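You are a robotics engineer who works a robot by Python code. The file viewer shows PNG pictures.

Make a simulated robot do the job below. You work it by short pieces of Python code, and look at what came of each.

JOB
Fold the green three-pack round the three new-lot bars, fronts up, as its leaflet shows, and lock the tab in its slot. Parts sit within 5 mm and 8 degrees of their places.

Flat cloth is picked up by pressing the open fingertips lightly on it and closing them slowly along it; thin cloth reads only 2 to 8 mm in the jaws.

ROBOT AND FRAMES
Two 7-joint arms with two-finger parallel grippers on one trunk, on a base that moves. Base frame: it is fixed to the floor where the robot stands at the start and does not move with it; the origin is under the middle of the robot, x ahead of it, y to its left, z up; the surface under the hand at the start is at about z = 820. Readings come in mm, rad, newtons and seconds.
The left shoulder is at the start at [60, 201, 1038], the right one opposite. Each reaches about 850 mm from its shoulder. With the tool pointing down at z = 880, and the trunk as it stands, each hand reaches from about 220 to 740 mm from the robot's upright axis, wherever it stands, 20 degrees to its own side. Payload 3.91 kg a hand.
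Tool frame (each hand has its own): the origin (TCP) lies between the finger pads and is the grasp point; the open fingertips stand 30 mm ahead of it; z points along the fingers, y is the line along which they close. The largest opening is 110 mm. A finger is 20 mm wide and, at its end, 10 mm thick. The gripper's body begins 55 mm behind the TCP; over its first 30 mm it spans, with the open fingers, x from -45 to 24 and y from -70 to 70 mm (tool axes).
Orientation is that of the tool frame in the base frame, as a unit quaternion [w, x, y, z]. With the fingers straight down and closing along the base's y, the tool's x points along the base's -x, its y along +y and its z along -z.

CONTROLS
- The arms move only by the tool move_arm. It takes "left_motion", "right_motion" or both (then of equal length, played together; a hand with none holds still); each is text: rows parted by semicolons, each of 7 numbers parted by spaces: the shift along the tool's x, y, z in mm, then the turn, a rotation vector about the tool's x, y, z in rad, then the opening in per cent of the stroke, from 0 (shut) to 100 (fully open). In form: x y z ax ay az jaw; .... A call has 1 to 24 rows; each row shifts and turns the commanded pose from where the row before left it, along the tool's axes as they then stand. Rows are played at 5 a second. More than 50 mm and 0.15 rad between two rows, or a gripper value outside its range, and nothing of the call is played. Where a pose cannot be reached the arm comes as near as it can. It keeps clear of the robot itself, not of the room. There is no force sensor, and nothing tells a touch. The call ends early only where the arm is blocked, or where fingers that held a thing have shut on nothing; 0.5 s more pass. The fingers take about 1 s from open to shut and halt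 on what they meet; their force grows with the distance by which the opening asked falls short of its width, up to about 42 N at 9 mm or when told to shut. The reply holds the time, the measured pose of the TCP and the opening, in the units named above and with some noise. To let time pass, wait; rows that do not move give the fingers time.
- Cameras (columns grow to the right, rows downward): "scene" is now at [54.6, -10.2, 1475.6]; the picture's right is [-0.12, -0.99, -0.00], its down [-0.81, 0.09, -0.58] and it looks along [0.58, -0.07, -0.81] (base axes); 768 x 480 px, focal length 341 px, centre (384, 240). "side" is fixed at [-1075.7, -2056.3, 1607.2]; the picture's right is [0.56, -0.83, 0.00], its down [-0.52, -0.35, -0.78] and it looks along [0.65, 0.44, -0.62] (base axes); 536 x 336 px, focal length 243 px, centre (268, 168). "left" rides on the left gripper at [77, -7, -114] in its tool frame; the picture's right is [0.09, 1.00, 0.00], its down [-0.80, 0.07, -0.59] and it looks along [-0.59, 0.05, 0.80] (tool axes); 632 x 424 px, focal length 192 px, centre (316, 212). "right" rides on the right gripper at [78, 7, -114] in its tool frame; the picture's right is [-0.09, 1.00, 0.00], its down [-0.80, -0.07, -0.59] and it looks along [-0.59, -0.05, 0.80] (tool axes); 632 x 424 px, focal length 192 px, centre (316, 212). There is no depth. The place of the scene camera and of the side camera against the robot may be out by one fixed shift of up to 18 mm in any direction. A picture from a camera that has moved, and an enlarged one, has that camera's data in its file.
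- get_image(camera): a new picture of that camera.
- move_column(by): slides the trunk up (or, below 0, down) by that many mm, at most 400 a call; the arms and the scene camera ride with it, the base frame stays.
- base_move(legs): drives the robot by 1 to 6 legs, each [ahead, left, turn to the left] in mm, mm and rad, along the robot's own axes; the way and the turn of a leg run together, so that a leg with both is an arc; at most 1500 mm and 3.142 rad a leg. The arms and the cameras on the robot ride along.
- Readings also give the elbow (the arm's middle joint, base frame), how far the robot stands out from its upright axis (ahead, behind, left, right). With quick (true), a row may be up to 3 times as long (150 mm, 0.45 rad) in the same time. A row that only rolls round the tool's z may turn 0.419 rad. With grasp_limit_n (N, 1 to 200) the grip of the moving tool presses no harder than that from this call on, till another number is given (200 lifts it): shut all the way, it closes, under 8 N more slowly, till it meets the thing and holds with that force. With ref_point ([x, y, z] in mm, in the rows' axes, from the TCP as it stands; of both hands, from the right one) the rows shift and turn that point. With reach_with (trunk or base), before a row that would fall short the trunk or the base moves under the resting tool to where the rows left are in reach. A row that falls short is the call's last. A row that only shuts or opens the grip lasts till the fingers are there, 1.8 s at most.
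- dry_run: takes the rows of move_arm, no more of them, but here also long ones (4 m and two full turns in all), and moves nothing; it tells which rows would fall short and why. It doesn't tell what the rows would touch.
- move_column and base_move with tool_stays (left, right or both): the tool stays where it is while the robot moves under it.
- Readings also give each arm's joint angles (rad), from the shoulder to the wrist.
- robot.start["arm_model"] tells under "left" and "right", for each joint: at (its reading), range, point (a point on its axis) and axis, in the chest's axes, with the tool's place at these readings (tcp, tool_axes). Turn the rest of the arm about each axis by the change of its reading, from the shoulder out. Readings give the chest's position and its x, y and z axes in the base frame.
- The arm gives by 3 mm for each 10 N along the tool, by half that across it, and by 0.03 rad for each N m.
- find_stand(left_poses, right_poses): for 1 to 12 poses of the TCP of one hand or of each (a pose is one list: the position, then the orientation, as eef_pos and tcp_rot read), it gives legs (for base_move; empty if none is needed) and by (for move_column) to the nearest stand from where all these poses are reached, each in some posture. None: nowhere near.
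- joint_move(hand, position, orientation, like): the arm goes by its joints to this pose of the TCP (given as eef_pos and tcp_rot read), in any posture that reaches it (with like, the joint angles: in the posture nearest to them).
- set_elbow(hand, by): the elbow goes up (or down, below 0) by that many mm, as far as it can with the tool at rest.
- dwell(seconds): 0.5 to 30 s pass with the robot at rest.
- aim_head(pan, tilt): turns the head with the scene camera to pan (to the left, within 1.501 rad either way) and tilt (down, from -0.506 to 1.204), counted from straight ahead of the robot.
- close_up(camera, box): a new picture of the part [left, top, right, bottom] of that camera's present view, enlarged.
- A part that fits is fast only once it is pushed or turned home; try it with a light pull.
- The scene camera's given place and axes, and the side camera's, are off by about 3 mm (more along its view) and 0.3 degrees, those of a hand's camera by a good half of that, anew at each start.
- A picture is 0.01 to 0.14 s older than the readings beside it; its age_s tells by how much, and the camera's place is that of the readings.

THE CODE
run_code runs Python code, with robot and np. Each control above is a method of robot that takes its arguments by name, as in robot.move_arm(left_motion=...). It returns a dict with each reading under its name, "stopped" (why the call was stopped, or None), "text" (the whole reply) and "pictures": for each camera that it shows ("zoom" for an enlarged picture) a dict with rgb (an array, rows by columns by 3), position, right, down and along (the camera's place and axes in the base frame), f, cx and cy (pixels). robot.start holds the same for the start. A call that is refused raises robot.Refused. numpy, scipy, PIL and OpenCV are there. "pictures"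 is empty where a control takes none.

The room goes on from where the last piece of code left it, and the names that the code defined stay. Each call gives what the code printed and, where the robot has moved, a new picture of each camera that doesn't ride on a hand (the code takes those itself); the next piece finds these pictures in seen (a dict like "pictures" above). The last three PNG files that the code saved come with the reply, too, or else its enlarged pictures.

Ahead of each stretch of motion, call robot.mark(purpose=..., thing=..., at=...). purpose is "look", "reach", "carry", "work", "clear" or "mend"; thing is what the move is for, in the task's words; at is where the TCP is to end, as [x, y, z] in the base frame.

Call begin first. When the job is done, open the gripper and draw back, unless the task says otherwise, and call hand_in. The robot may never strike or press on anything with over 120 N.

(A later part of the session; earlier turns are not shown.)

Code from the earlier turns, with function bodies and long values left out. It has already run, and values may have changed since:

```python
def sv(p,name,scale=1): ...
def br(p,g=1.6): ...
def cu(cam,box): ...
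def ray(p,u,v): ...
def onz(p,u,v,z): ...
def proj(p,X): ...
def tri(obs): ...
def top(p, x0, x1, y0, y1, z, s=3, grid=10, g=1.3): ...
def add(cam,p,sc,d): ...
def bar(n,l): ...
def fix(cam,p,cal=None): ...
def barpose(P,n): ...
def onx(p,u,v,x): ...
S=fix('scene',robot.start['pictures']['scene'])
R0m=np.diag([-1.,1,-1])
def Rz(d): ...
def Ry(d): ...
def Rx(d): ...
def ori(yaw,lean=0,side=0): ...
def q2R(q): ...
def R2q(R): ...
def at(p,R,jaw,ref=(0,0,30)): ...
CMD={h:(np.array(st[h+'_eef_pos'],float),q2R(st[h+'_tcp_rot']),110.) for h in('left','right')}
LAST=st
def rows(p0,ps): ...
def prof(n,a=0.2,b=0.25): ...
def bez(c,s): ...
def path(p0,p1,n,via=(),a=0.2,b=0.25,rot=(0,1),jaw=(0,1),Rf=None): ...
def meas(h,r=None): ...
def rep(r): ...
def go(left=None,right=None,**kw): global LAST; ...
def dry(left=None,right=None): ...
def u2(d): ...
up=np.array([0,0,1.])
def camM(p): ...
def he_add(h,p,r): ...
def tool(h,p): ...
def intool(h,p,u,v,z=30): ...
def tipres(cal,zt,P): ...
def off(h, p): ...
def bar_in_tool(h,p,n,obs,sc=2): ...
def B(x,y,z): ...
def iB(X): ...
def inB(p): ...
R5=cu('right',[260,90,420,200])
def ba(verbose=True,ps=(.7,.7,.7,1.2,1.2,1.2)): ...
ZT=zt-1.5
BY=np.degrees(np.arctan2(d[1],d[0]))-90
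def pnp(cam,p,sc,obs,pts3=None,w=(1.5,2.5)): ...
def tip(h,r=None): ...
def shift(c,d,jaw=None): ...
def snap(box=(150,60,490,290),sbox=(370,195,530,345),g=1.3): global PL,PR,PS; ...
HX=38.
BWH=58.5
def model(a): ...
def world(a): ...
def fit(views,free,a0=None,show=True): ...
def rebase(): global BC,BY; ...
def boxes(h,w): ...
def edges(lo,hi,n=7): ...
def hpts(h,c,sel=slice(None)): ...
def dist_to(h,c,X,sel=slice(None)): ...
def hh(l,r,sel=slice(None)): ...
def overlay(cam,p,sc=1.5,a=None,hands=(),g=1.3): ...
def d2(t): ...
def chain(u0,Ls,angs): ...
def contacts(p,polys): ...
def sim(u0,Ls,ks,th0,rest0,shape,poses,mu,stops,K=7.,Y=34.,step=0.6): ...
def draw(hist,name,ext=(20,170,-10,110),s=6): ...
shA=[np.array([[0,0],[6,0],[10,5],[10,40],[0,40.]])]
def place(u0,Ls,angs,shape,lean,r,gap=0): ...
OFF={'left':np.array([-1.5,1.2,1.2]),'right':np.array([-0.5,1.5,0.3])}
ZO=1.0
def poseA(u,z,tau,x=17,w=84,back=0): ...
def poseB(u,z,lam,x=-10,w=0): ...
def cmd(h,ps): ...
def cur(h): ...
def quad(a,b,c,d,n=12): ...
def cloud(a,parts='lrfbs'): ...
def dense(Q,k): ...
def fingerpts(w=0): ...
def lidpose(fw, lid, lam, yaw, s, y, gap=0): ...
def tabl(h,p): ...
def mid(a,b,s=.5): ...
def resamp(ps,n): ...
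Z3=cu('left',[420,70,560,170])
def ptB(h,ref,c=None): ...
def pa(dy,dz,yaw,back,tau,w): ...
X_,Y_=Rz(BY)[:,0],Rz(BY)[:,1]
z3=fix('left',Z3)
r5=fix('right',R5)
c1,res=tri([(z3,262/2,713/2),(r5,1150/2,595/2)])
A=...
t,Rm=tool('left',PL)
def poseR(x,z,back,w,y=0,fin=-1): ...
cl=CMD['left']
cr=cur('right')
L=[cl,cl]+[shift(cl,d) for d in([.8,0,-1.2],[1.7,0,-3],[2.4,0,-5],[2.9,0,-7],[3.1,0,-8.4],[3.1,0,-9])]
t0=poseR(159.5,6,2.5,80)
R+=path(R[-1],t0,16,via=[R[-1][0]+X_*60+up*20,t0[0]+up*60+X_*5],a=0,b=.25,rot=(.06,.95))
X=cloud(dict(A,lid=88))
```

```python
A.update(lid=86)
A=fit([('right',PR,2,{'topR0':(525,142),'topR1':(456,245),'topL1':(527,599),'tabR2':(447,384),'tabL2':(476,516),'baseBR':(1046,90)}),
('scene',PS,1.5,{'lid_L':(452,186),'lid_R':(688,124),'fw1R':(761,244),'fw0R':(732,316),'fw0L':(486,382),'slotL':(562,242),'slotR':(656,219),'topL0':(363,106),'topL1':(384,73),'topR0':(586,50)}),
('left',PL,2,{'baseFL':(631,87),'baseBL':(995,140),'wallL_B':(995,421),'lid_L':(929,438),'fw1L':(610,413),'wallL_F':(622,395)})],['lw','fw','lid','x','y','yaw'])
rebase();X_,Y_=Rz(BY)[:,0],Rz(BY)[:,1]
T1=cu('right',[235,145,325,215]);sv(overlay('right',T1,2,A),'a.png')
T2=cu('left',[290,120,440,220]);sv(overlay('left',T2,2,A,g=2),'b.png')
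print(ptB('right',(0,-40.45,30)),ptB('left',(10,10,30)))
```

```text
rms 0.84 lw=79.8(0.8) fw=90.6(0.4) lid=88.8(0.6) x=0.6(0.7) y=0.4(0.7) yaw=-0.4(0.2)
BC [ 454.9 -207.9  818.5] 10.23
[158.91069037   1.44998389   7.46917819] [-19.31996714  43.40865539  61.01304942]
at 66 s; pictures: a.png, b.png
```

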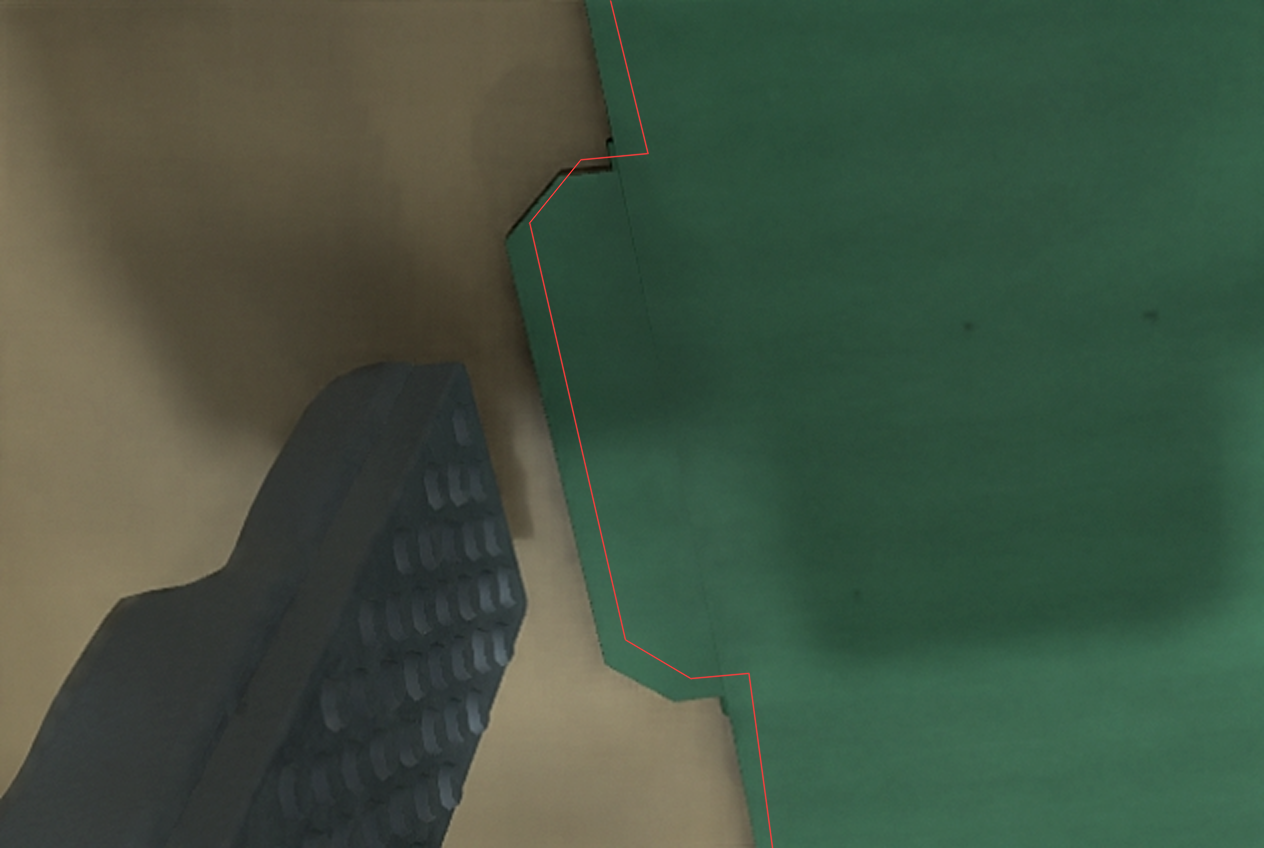

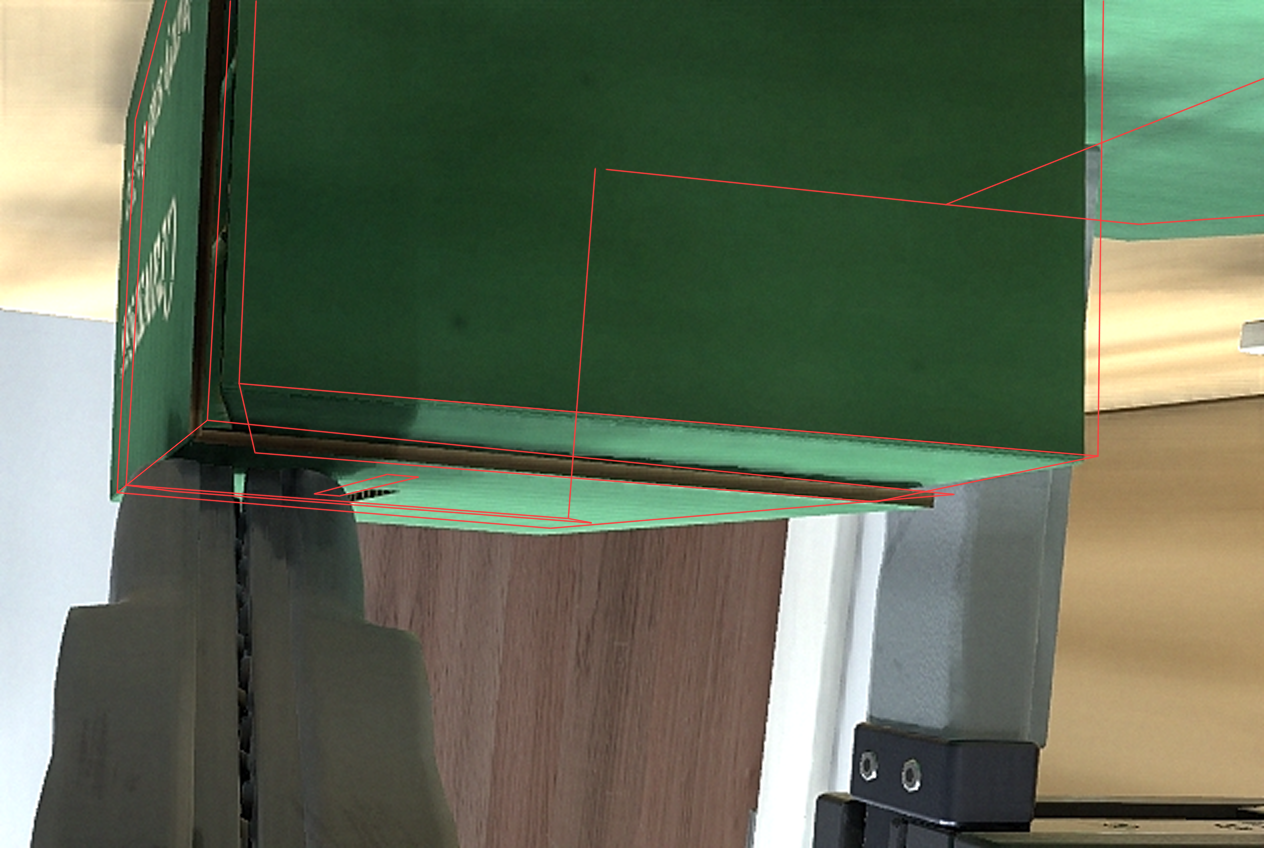

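```python
q=inB(fix('right',T1));t,Rm=tool('right',T1);zp=iB(t+Rm@np.array([0,-40.45,30]))[2];print(zp)
print('pad',onz(q,464/2,365/2,zp),onz(q,526/2,605/2,zp))
for n,uv in dict(t0=(506,240),t1=(605,662),h0=(620,172),h1=(723,695),s0=(608,120),s1=(735,760),w0=(562,178),w1=(676,701)).items(): print(n,onz(q,uv[0]/2,uv[1]/2,2.0).round(2))
TABC=49.8;TAB=8.4;TOP=50.3
for pre in(0.3,1.2,2.2):
  for mu in(0.6,1.0):
    Q=[(158,0.1,2.5),(154.7+.75-pre,0.1,2.5)]+[(146.3+(9.15-pre)*np.cos(np.radians(b)),min(5.5,7.6*np.sin(np.radians(b))),2.5) for b in(15,30,45,60,75,90,105)]
    H=sim(HX,[BWH,TABC,TAB],[220,220,75],[0,0,0],[-1,-1,0],shA,Q,mu,np.array([91,100,170]),step=.3)
    print(pre,mu,[tuple(np.round([*h[0],h[2]]).astype(int).tolist()) for h in H])
```

```text
7.675928273348632
pad [159.54108359  -9.85613814   7.67592827] [159.51438884   9.03395589   7.67592827]
t0 [156.2 -16.    2. ]
t1 [156.26  17.96   2.  ]
h0 [147.69 -19.95   2.  ]
h1 [147.89  21.89   2.  ]
s0 [147.78 -23.49   2.  ]
s1 [147.99  28.04   2.  ]
w0 [151.57 -19.91   2.  ]
w1 [151.57  22.05   2.  ]
0.3 0.6 [(1, 0, 0, 1), (2, 1, 1, 3), (2, 2, 1, 8), (0, 4, 28, 10), (0, 1, 54, 7), (0, 0, 72, 6), (0, 0, 91, 7), (0, 0, 110, 9)]
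0.3 1.0 [(1, 0, 0, 1), (1, 1, 1, 3), (2, 2, 2, 8), (2, 2, 2, 17), (0, 1, 54, 7), (0, 0, 72, 7), (0, 0, 92, 7), (0, 0, 110, 9)]
1.2 0.6 [(3, -4, -5, 8), (4, -5, -8, 8), (3, -2, -9, 10), (4, -2, -12, 8), (4, -2, -13, 6), (5, -4, -14, 3), (2, 1, -1, 4), (3, -1, 3, 12)]
1.2 1.0 [(3, -5, -6, 7), (4, -5, -7, 9), (5, -4, -13, 9), (6, -5, -16, 7), (5, -3, -14, 5), (5, -4, -15, 2), (2, 1, -1, 4), (9, -13, 6, 12)]
2.2 0.6 [(2, -3, -6, 10), (2, -2, -8, 10), (3, -2, -11, 9), (4, -2, -13, 7), (4, -2, -13, 6), (3, 0, -6, 8), (2, 1, -1, 4), (3, -1, 2, 12)]
2.2 1.0 [(0, -1, -1, 11), (2, -3, -9, 9), (5, -5, -15, 8), (5, -4, -14, 6), (4, -3, -14, 5), (3, 0, -6, 8), (2, 1, -1, 4), (8, -11, 6, 12)]
at 66 s; pictures: none, as the robot has not moved
```

```python
cr=CMD['right']
R=[shift(cr,d) for d in([-.3,0,-3.5],[-.8,0,-6.5],[-1.6,0,-7.4],[-3,0,-7.4],[-4.0,0,-7.4])]
robot.mark(purpose='reach',thing='tab of the three-pack',at=list(R[-1][0]))
r=go(right=R)
def tabpic(name='a.png'):
    global T1
    T1=cu('right',[235,145,325,215]);sv(br(T1,1.5),name,2);t,Rm=tool('right',T1);w=LAST['right_opening']
    print('pad',ptB('right',(0,-w/2,30)).round(1),iB(t+Rm@np.array([0,-w/2,30])).round(1))
    T2=cu('left',[460,105,560,160]);sv(br(T2,1.3)[::-1,::-1].copy(),'b.png',2);return T1,T2
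T1,T2=tabpic()
```

```text
t 67.5 stopped None chest [2.1, -0.9, 1037.3]
left tip [ 419.7 -175.8  888. ] err [1.  0.4 4.3] rot [ -7. -10.   2.] jaw 0.0 q [ -1.  58.  33. 114. -27. -14. -38.] elbow [343.8, 262.2, 1207.0]
right tip [ 568.4 -186.8  822.7] err [0.5 1.8 3.2] rot [ 6. -8.  2.] jaw 80.9 q [ 15.  56.  30.  75. -50.  67. -70.] elbow [332.1, -332.7, 1188.4]
pad [156.    1.    2.8] [155.5   0.4   2.4]
at 68 s; pictures: scene, side, a.png, b.png
```

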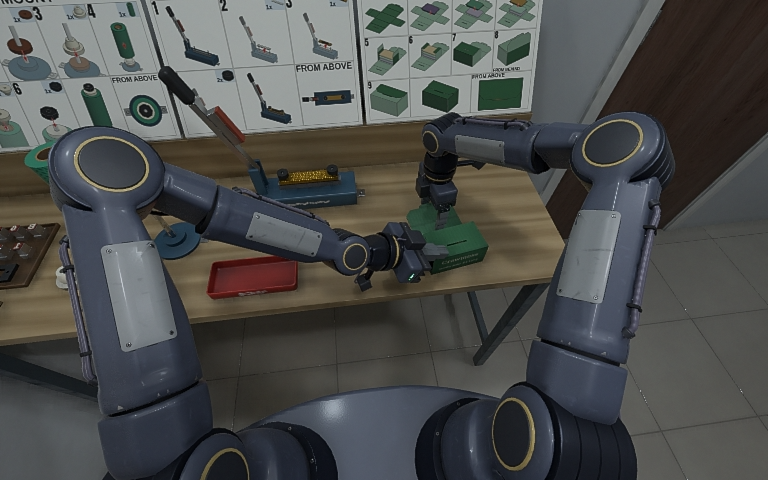

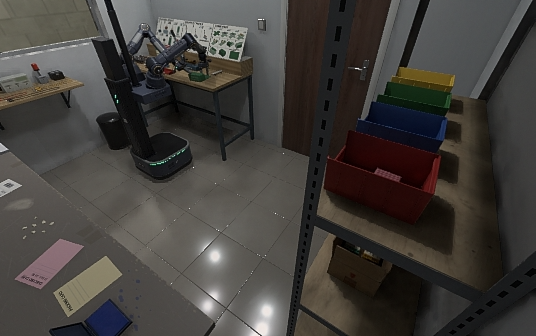

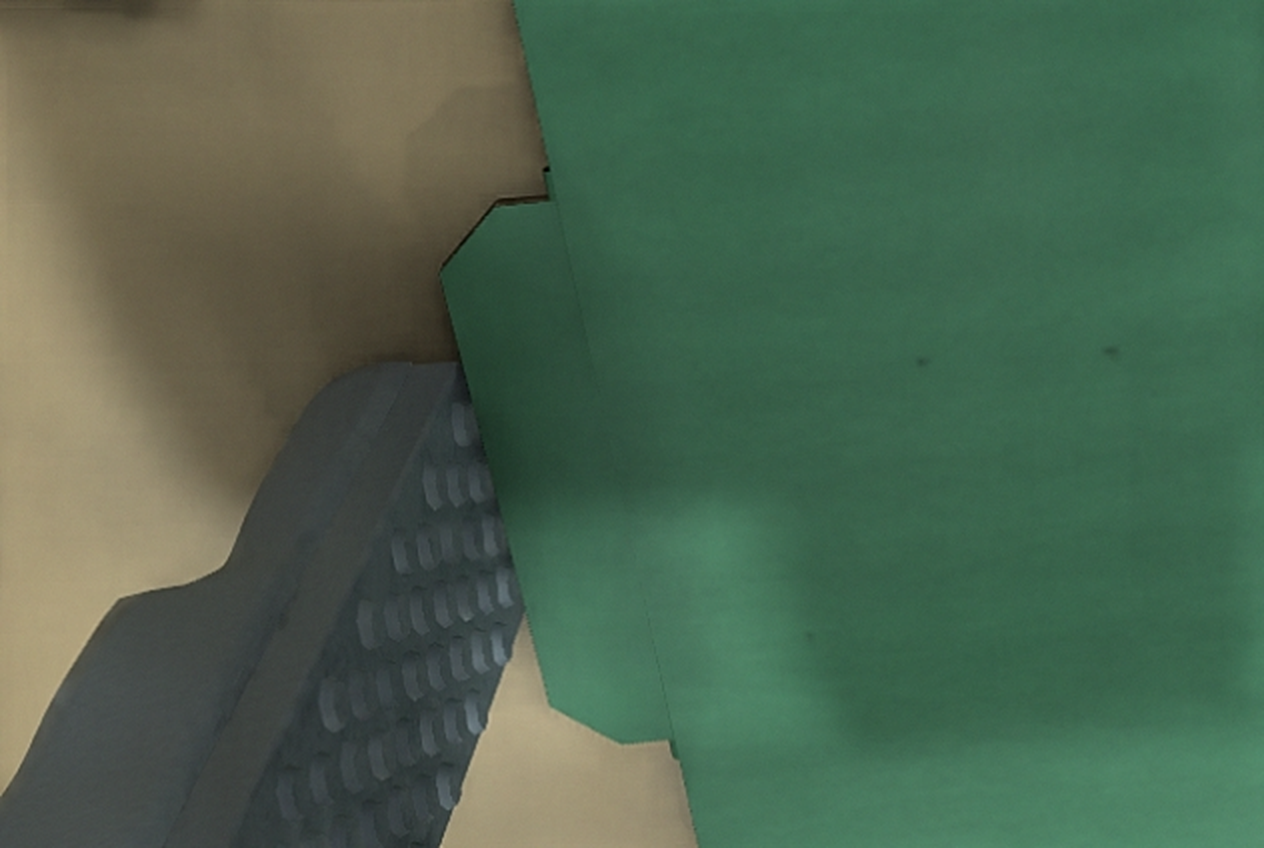

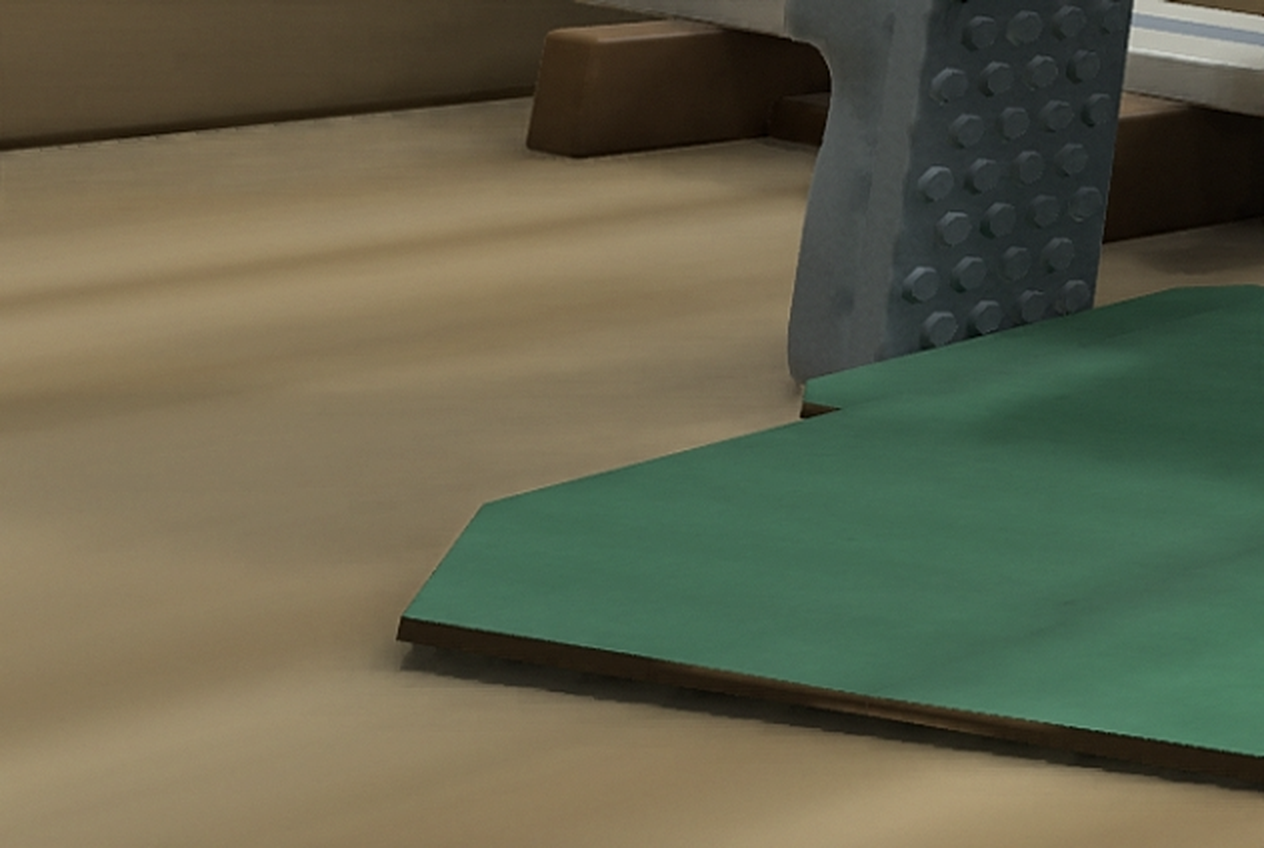

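```python
cr=CMD['right']
R=[shift(cr,d) for d in([-.4,0,2],[-.8,0,3.6],[-1.5,0,5],[-2.6,0,6],[-3.9,0,6.5],[-5.2,0,6.6])]
robot.mark(purpose='work',thing='tab of the three-pack (crease it)',at=list(R[-1][0]))
r=go(right=R)
T1,T2=tabpic()
```

```text
t 69.0 stopped None chest [2.3, -1.0, 1037.3]
left tip [ 419.6 -175.9  888.1] err [0.9 0.3 4.4] rot [ -7. -10.   2.] jaw 0.0 q [ -1.  58.  33. 114. -27. -14. -38.] elbow [345.6, 258.8, 1204.8]
right tip [ 563.2 -187.6  828.4] err [0.6 1.9 2.3] rot [ 6. -2.  1.] jaw 81.0 q [ 15.  55.  30.  76. -50.  67. -69.] elbow [327.7, -333.4, 1196.8]
pad [150.7   1.1   8.3] [1.51e+02 1.00e-01 7.40e+00]
at 69 s; pictures: scene, side, a.png, b.png
```

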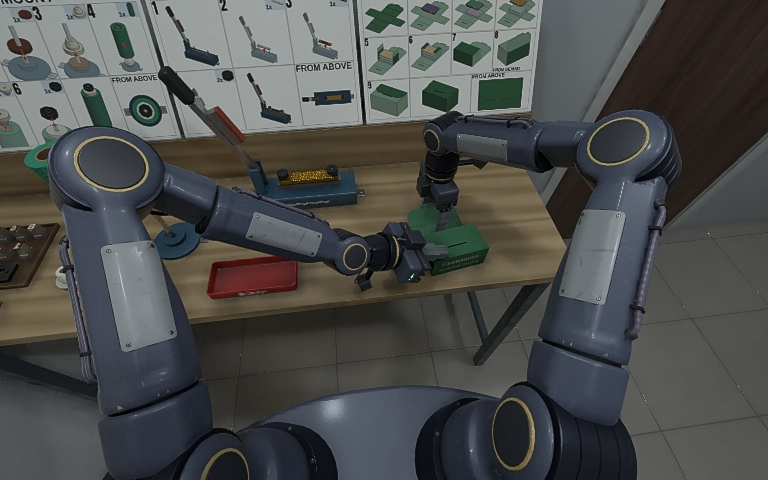

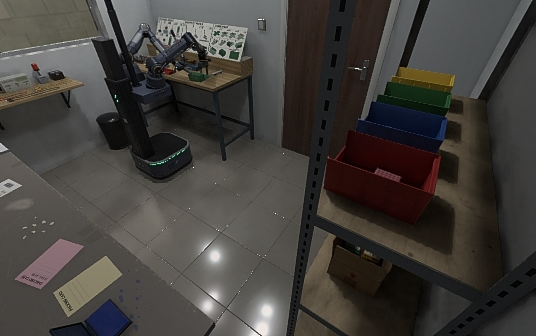

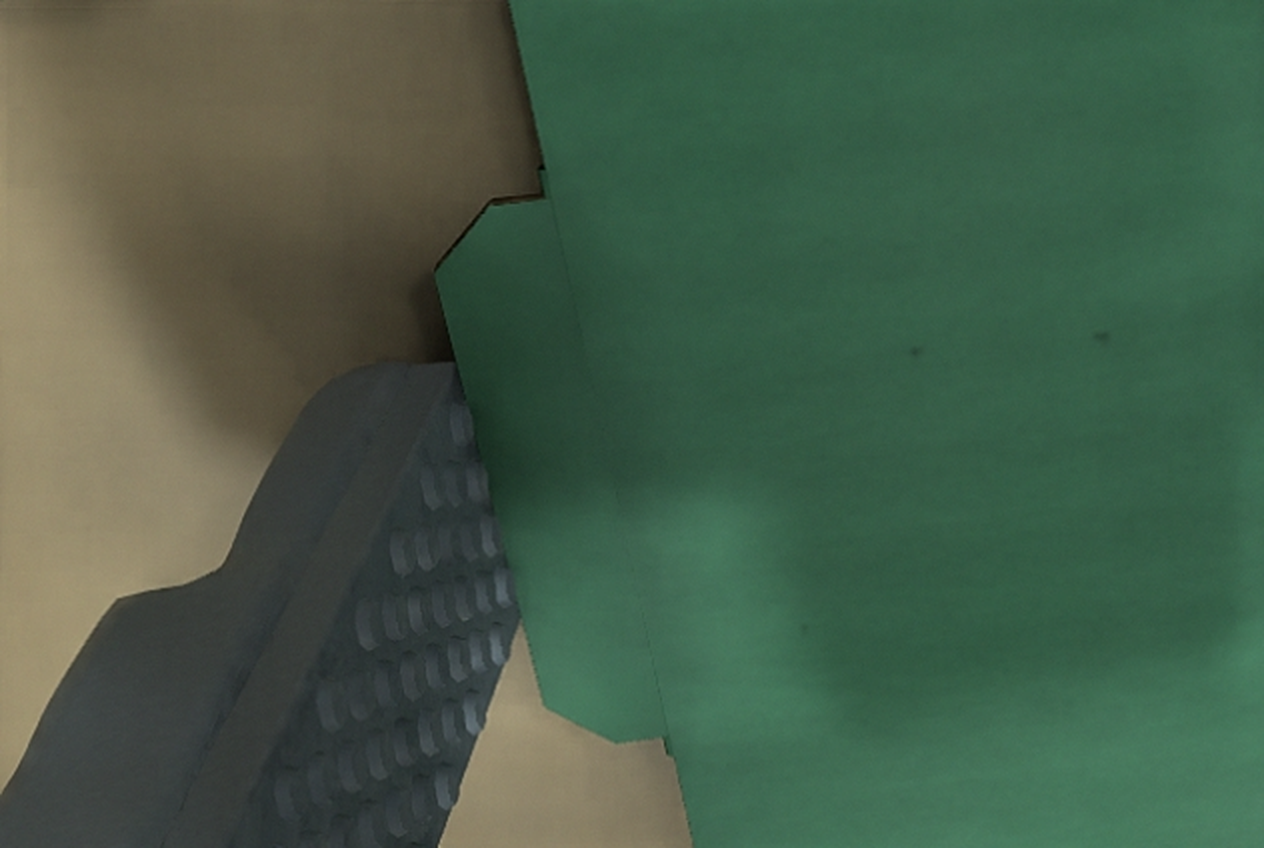

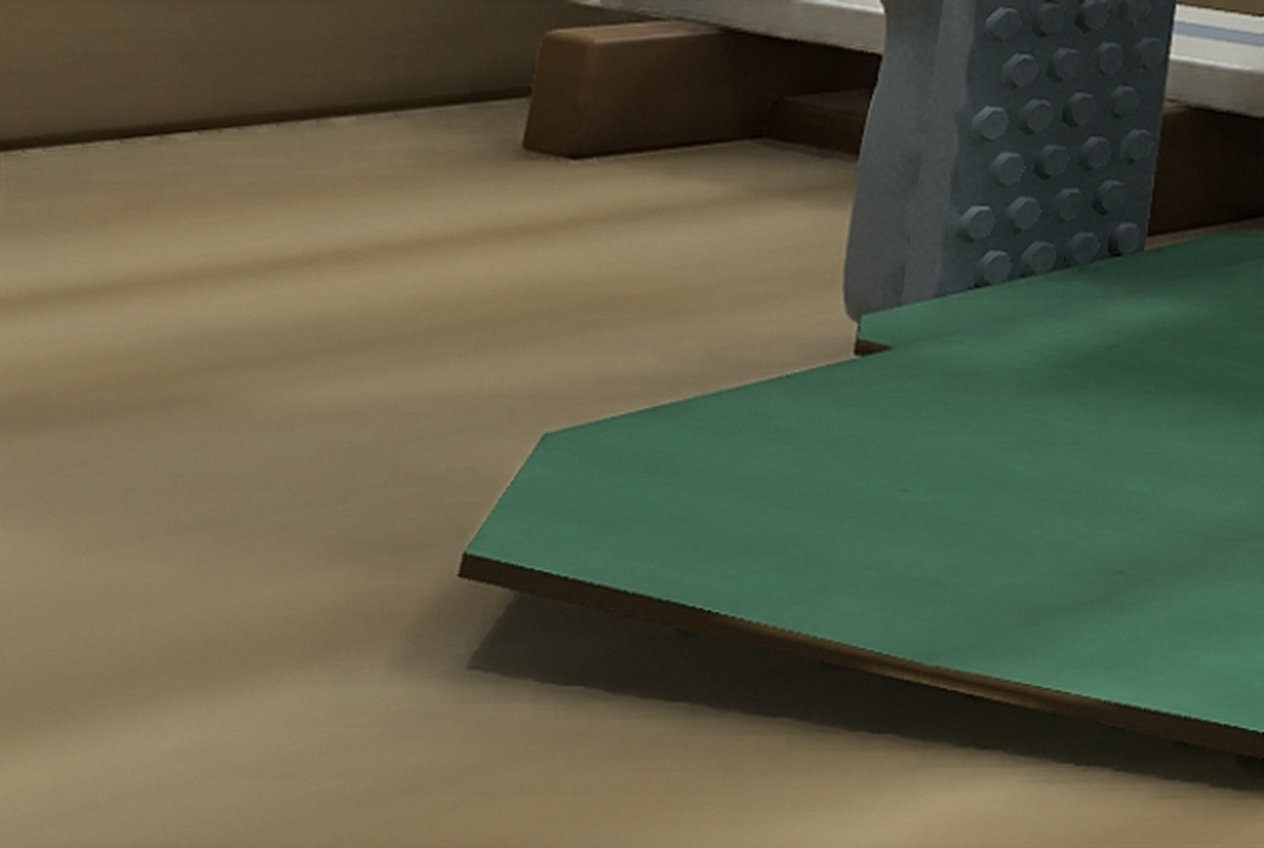

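```python
snap()
```

```text
left tipB [-29.   37.7  69.6] [-30.3  38.4  68.7]
right tipB [110.2   0.8   9.9] [110.5  -0.2   9. ]
at 69 s; pictures: a.png, b.png, c.png
```

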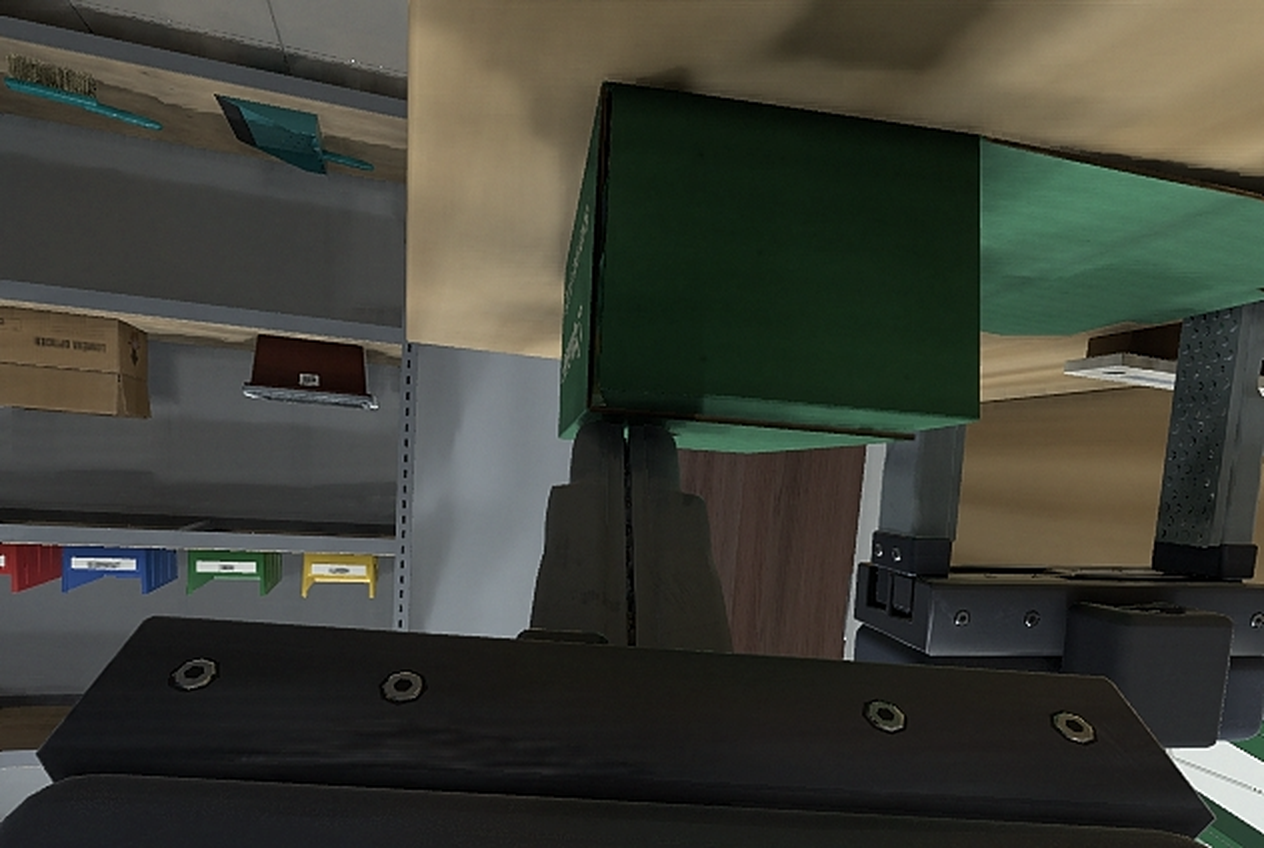

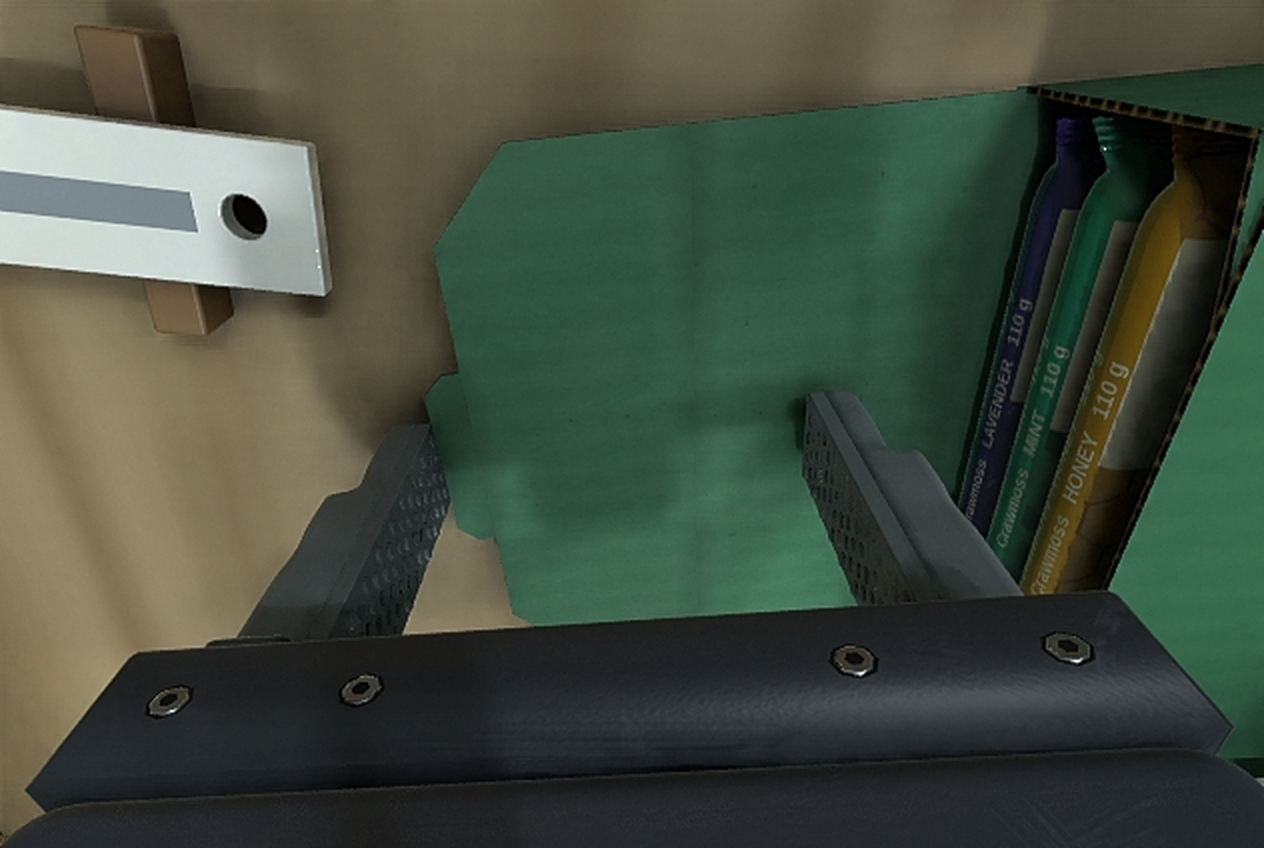

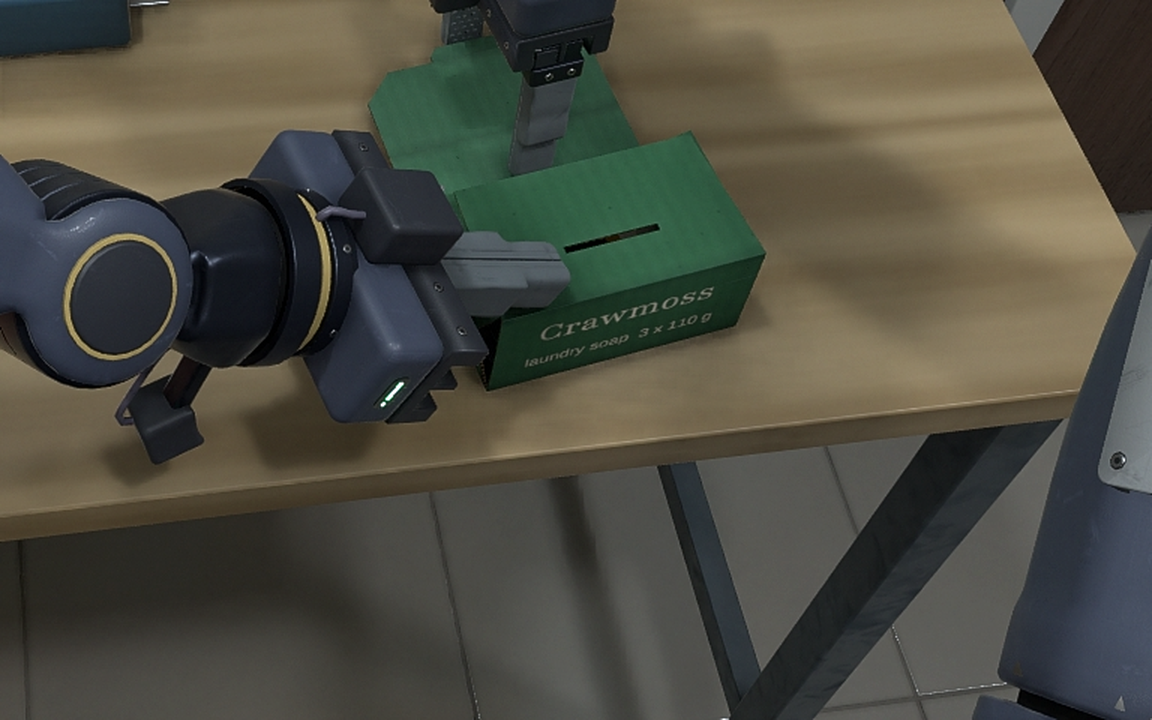

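```python
A=fit([('right',PR,2,{'topR0':(503,142),'topR1':(433,248),'topL1':(512,612),'tabR2':(425,396),'tabL2':(457,530),'baseBR':(1031,88),'wallR_B':(1259,134)}),
('scene',PS,1.5,{'lid_L':(454,193),'lid_R':(691,131),'fw1R':(765,253),'fw0R':(736,325),'fw0L':(489,390),'slotL':(565,250),'slotR':(659,227),'topL0':(368,106),'topL1':(388,73)}),
('left',PL,2,{'baseFL':(612,83),'baseBL':(980,136),'wallL_B':(980,419),'lid_L':(914,436),'fw1L':(590,409)})],['lw','rw','fw','lid','bw','x','y','yaw'])
rebase();X_,Y_=Rz(BY)[:,0],Rz(BY)[:,1]
cr=CMD['right'];pad=cr[0]+cr[1]@np.array([0,-40.5,30])
def pr_(dx,dz,back,w,cw=None): return at(pad+X_*dx+up*dz,Rz(BY)@Ry(back)@Rz(90)@R0m,w if cw is None else cw,(0,-w/2,30))
R=[pr_(3,0,2.2,70,80),pr_(3,0,1.9,52,38),pr_(3,0,1.6,41,38),pr_(3,0,1.5,38),pr_(3,-.5,1.5,38),pr_(3,-1.5,1.5,38),pr_(3,-4,1.5,38),pr_(3,-6.5,1.5,38),pr_(3,-8,1.5,38)]
robot.mark(purpose='mend',thing='tab of the three-pack (pin its flap)',at=list(R[-1][0]))
r=go(right=R)
def tabpic(name='a.png'):
    global T1,T2
    T1=cu('right',[265,145,355,215]);sv(br(T1,1.5),name,2);t,Rm=tool('right',T1);w=LAST['right_opening']
    print('pad',ptB('right',(0,-w/2,30)).round(1),iB(t+Rm@np.array([0,-w/2,30])).round(1),'front',ptB('right',(0,w/2,30)).round(1))
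    T2=cu('left',[440,105,530,160]);sv(br(T2,1.3)[::-1,::-1].copy(),'b.png',2)
tabpic()
```

```text
rms 0.64 lw=78.8(0.8) rw=92.2(0.4) fw=91.1(0.4) lid=88.3(0.6) bw=3.8(0.4) x=-4.4(0.6) y=0.3(0.7) yaw=-0.2(0.2)
BC [ 450.4 -208.4  818.5] 10.02
t 71.3 stopped None chest [2.1, 0.4, 1037.0]
left tip [ 419.3 -175.8  888.1] err [0.5 0.4 4.4] rot [ -5. -11.   3.] jaw 0.0 q [ -1.  58.  33. 114. -27. -14. -38.] elbow [346.5, 260.6, 1208.1]
right tip [ 584.5 -182.9  820.7] err [-2.   2.1  3.8] rot [-0. -1.  4.] jaw 42.6 q [ 13.  59.  30.  71. -50.  68. -71.] elbow [342.2, -325.1, 1176.5]
pad [157.8   1.9   1.7] [1.595e+02 1.000e-01 1.100e+00] front [115.2   1.8   2.7]
at 71 s; pictures: scene, side, a.png, b.png
```

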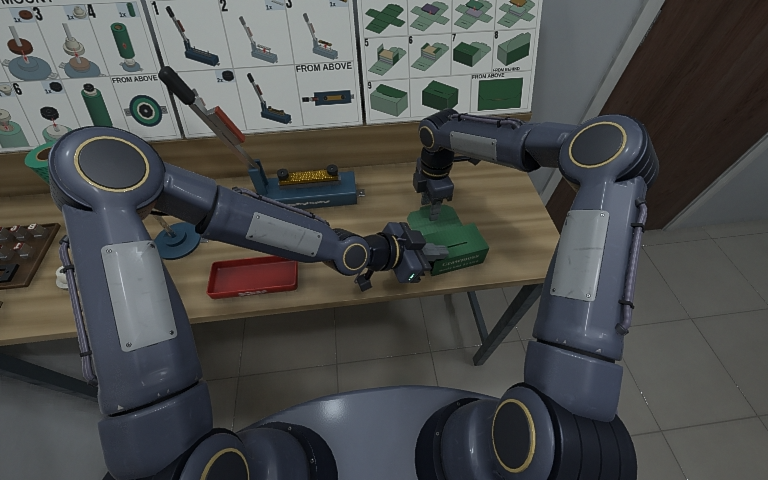

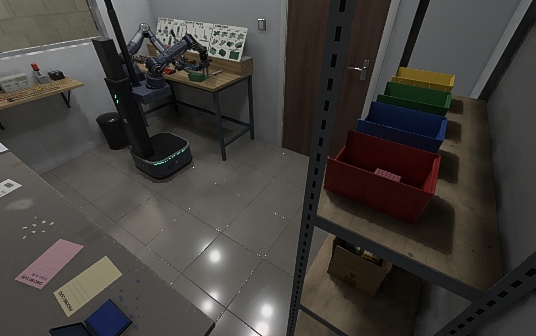

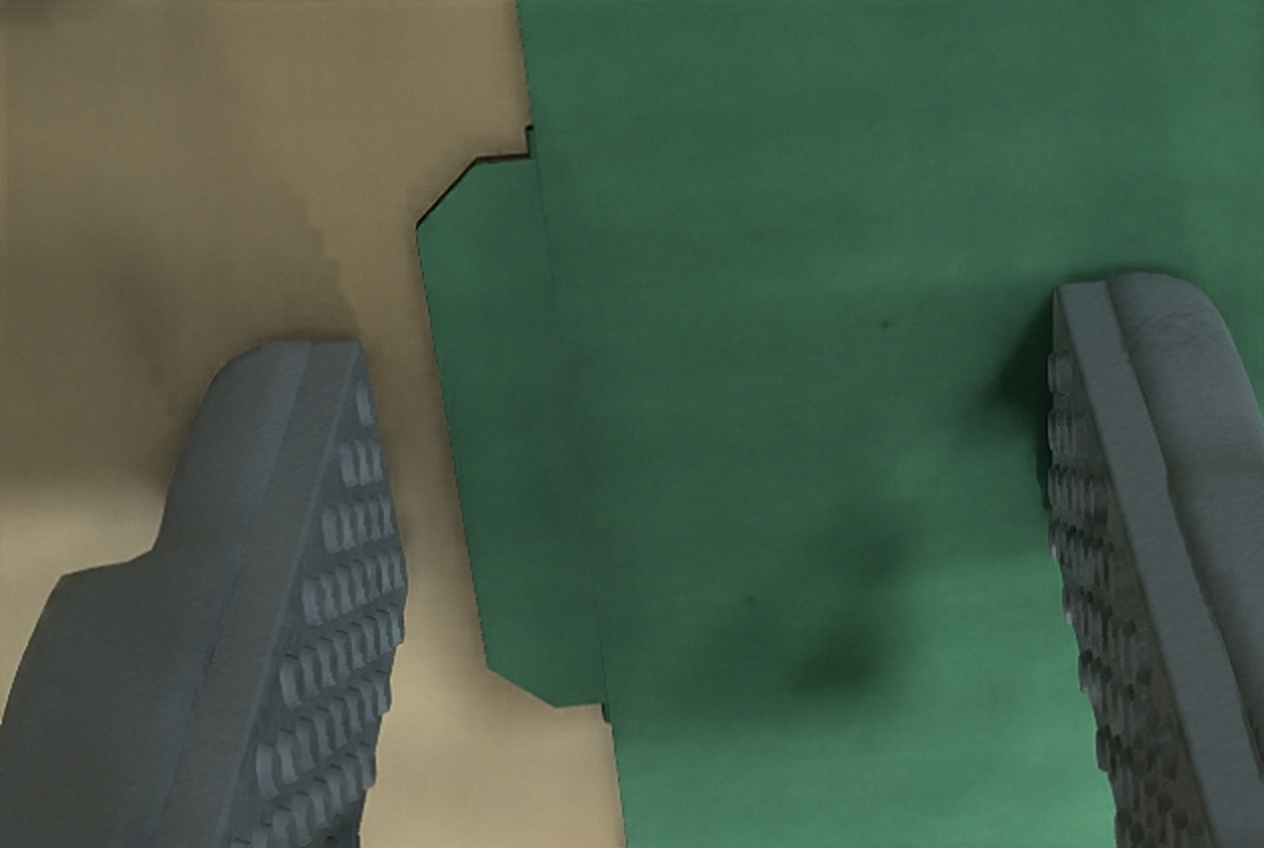

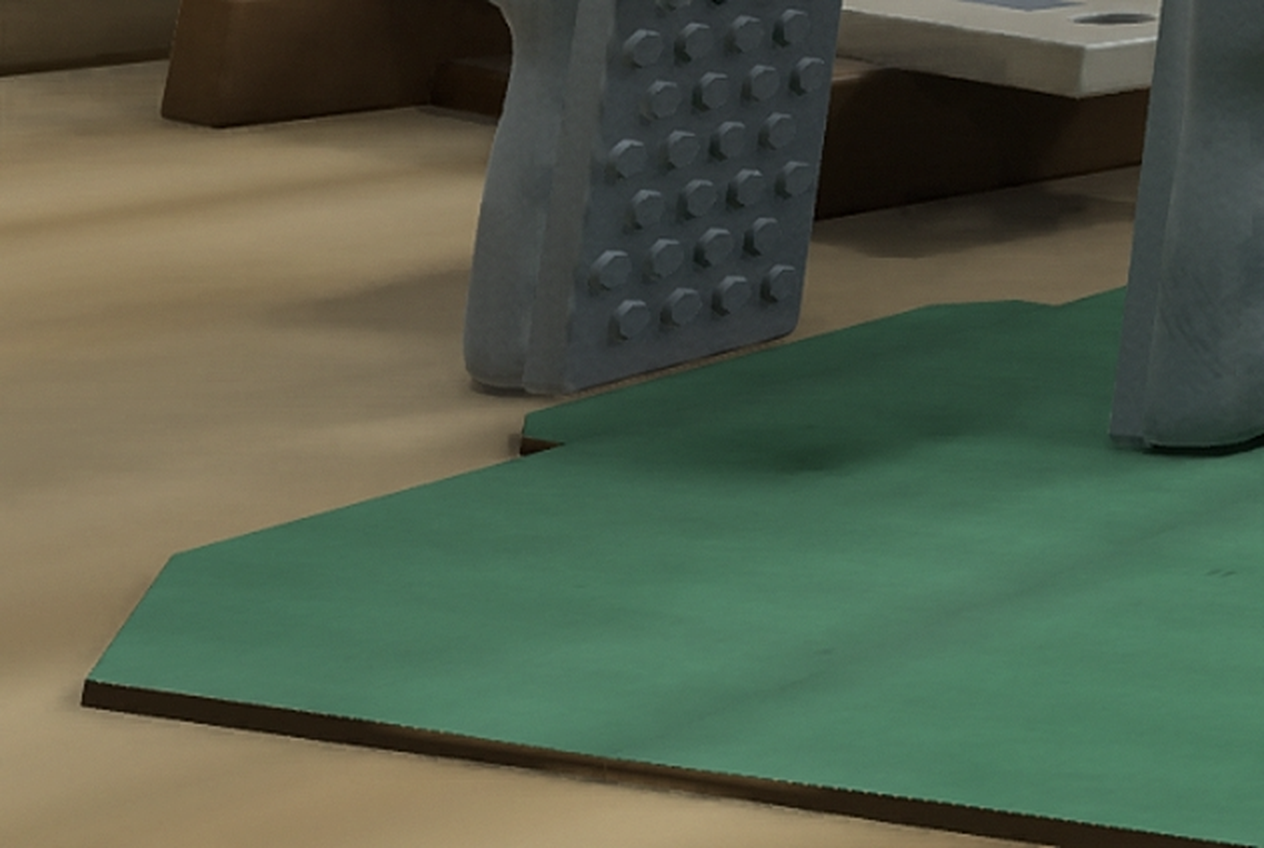

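```python
def tl(p,u,v,z=30): return intool('right',p,u/2,v/2,z).round(2)
print(tl(T1,360,343),tl(T1,407,583),tl(T1,1057,286),'tab',tl(T1,417,230,29),tl(T1,488,667,29),'hinge',tl(T1,538,160,29.2),tl(T1,606,702,29.2))
T1b=cu('right',[265,145,355,215]);print(np.abs(T1b['rgb'].astype(float)-T1['rgb']).mean());sv(br(T1b,1.5),'a.png',2)
```

```text
[  9.49 -23.03  30.  ] [ -9.12 -22.92  30.  ] [ 9.56 23.2  30.  ] tab [ 17.38 -17.81  29.  ] [-16.04 -18.    29.  ] hinge [21.23 -9.5  29.2 ] [-19.94  -9.83  29.2 ]
2.8057877557519304
at 71 s; pictures: a.png
```

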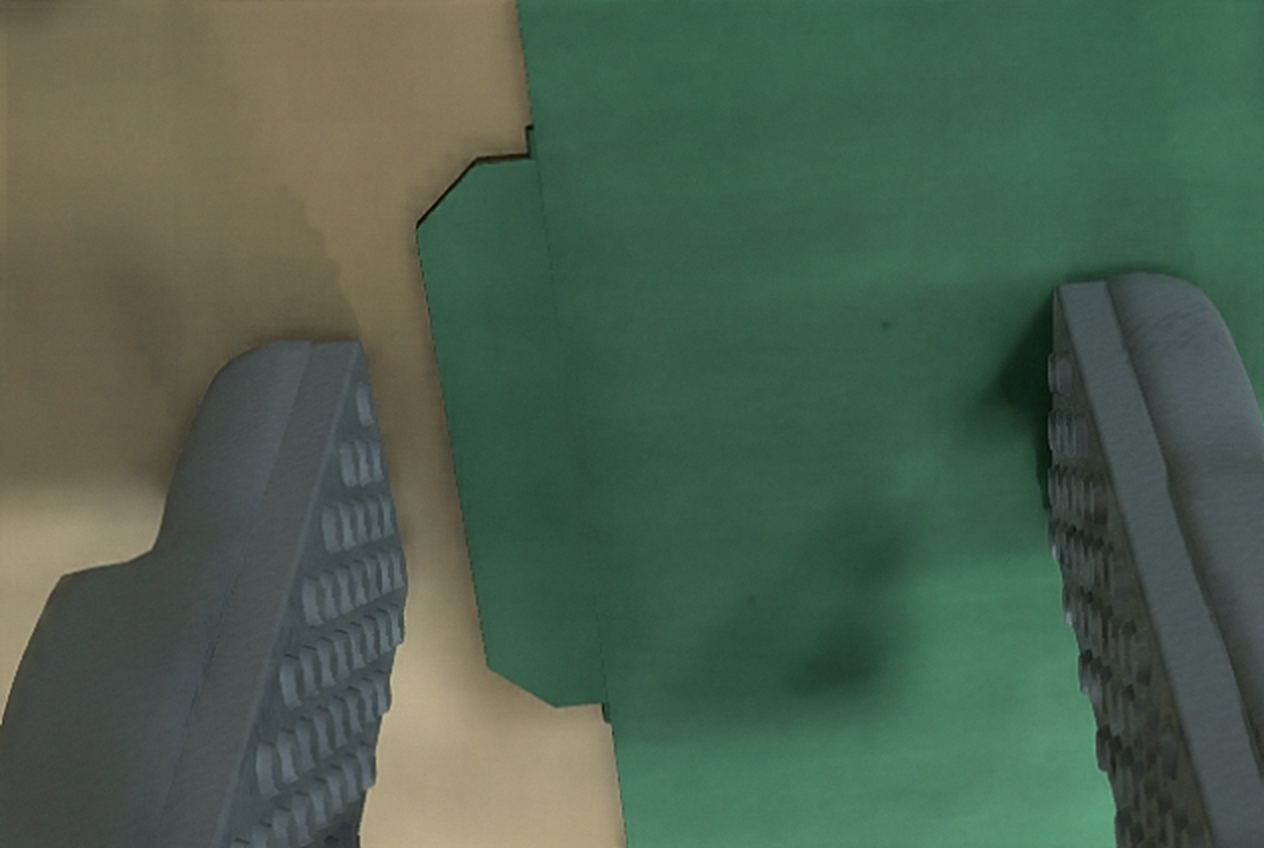

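```python
LAST=robot.dwell(seconds=0.5);rep(LAST);tabpic()
```

```text
t 71.8 stopped None chest [1.8, 0.4, 1037.0]
left tip [ 419.3 -175.9  888.1] err [0.5 0.3 4.4] rot [ -5. -11.   3.] jaw 0.0 q [ -1.  58.  33. 114. -27. -14. -38.] elbow [346.5, 260.6, 1208.1]
right tip [ 584.5 -182.6  820.7] err [-1.9  2.3  3.8] rot [2. 5. 2.] jaw 37.8 q [ 13.  59.  30.  70. -50.  68. -71.] elbow [339.8, -321.3, 1182.2]
pad [155.4   2.2   1.6] [156.8  -0.5   1.7] front [117.6   2.1   2.8]
at 72 s; pictures: scene, side, a.png, b.png
```

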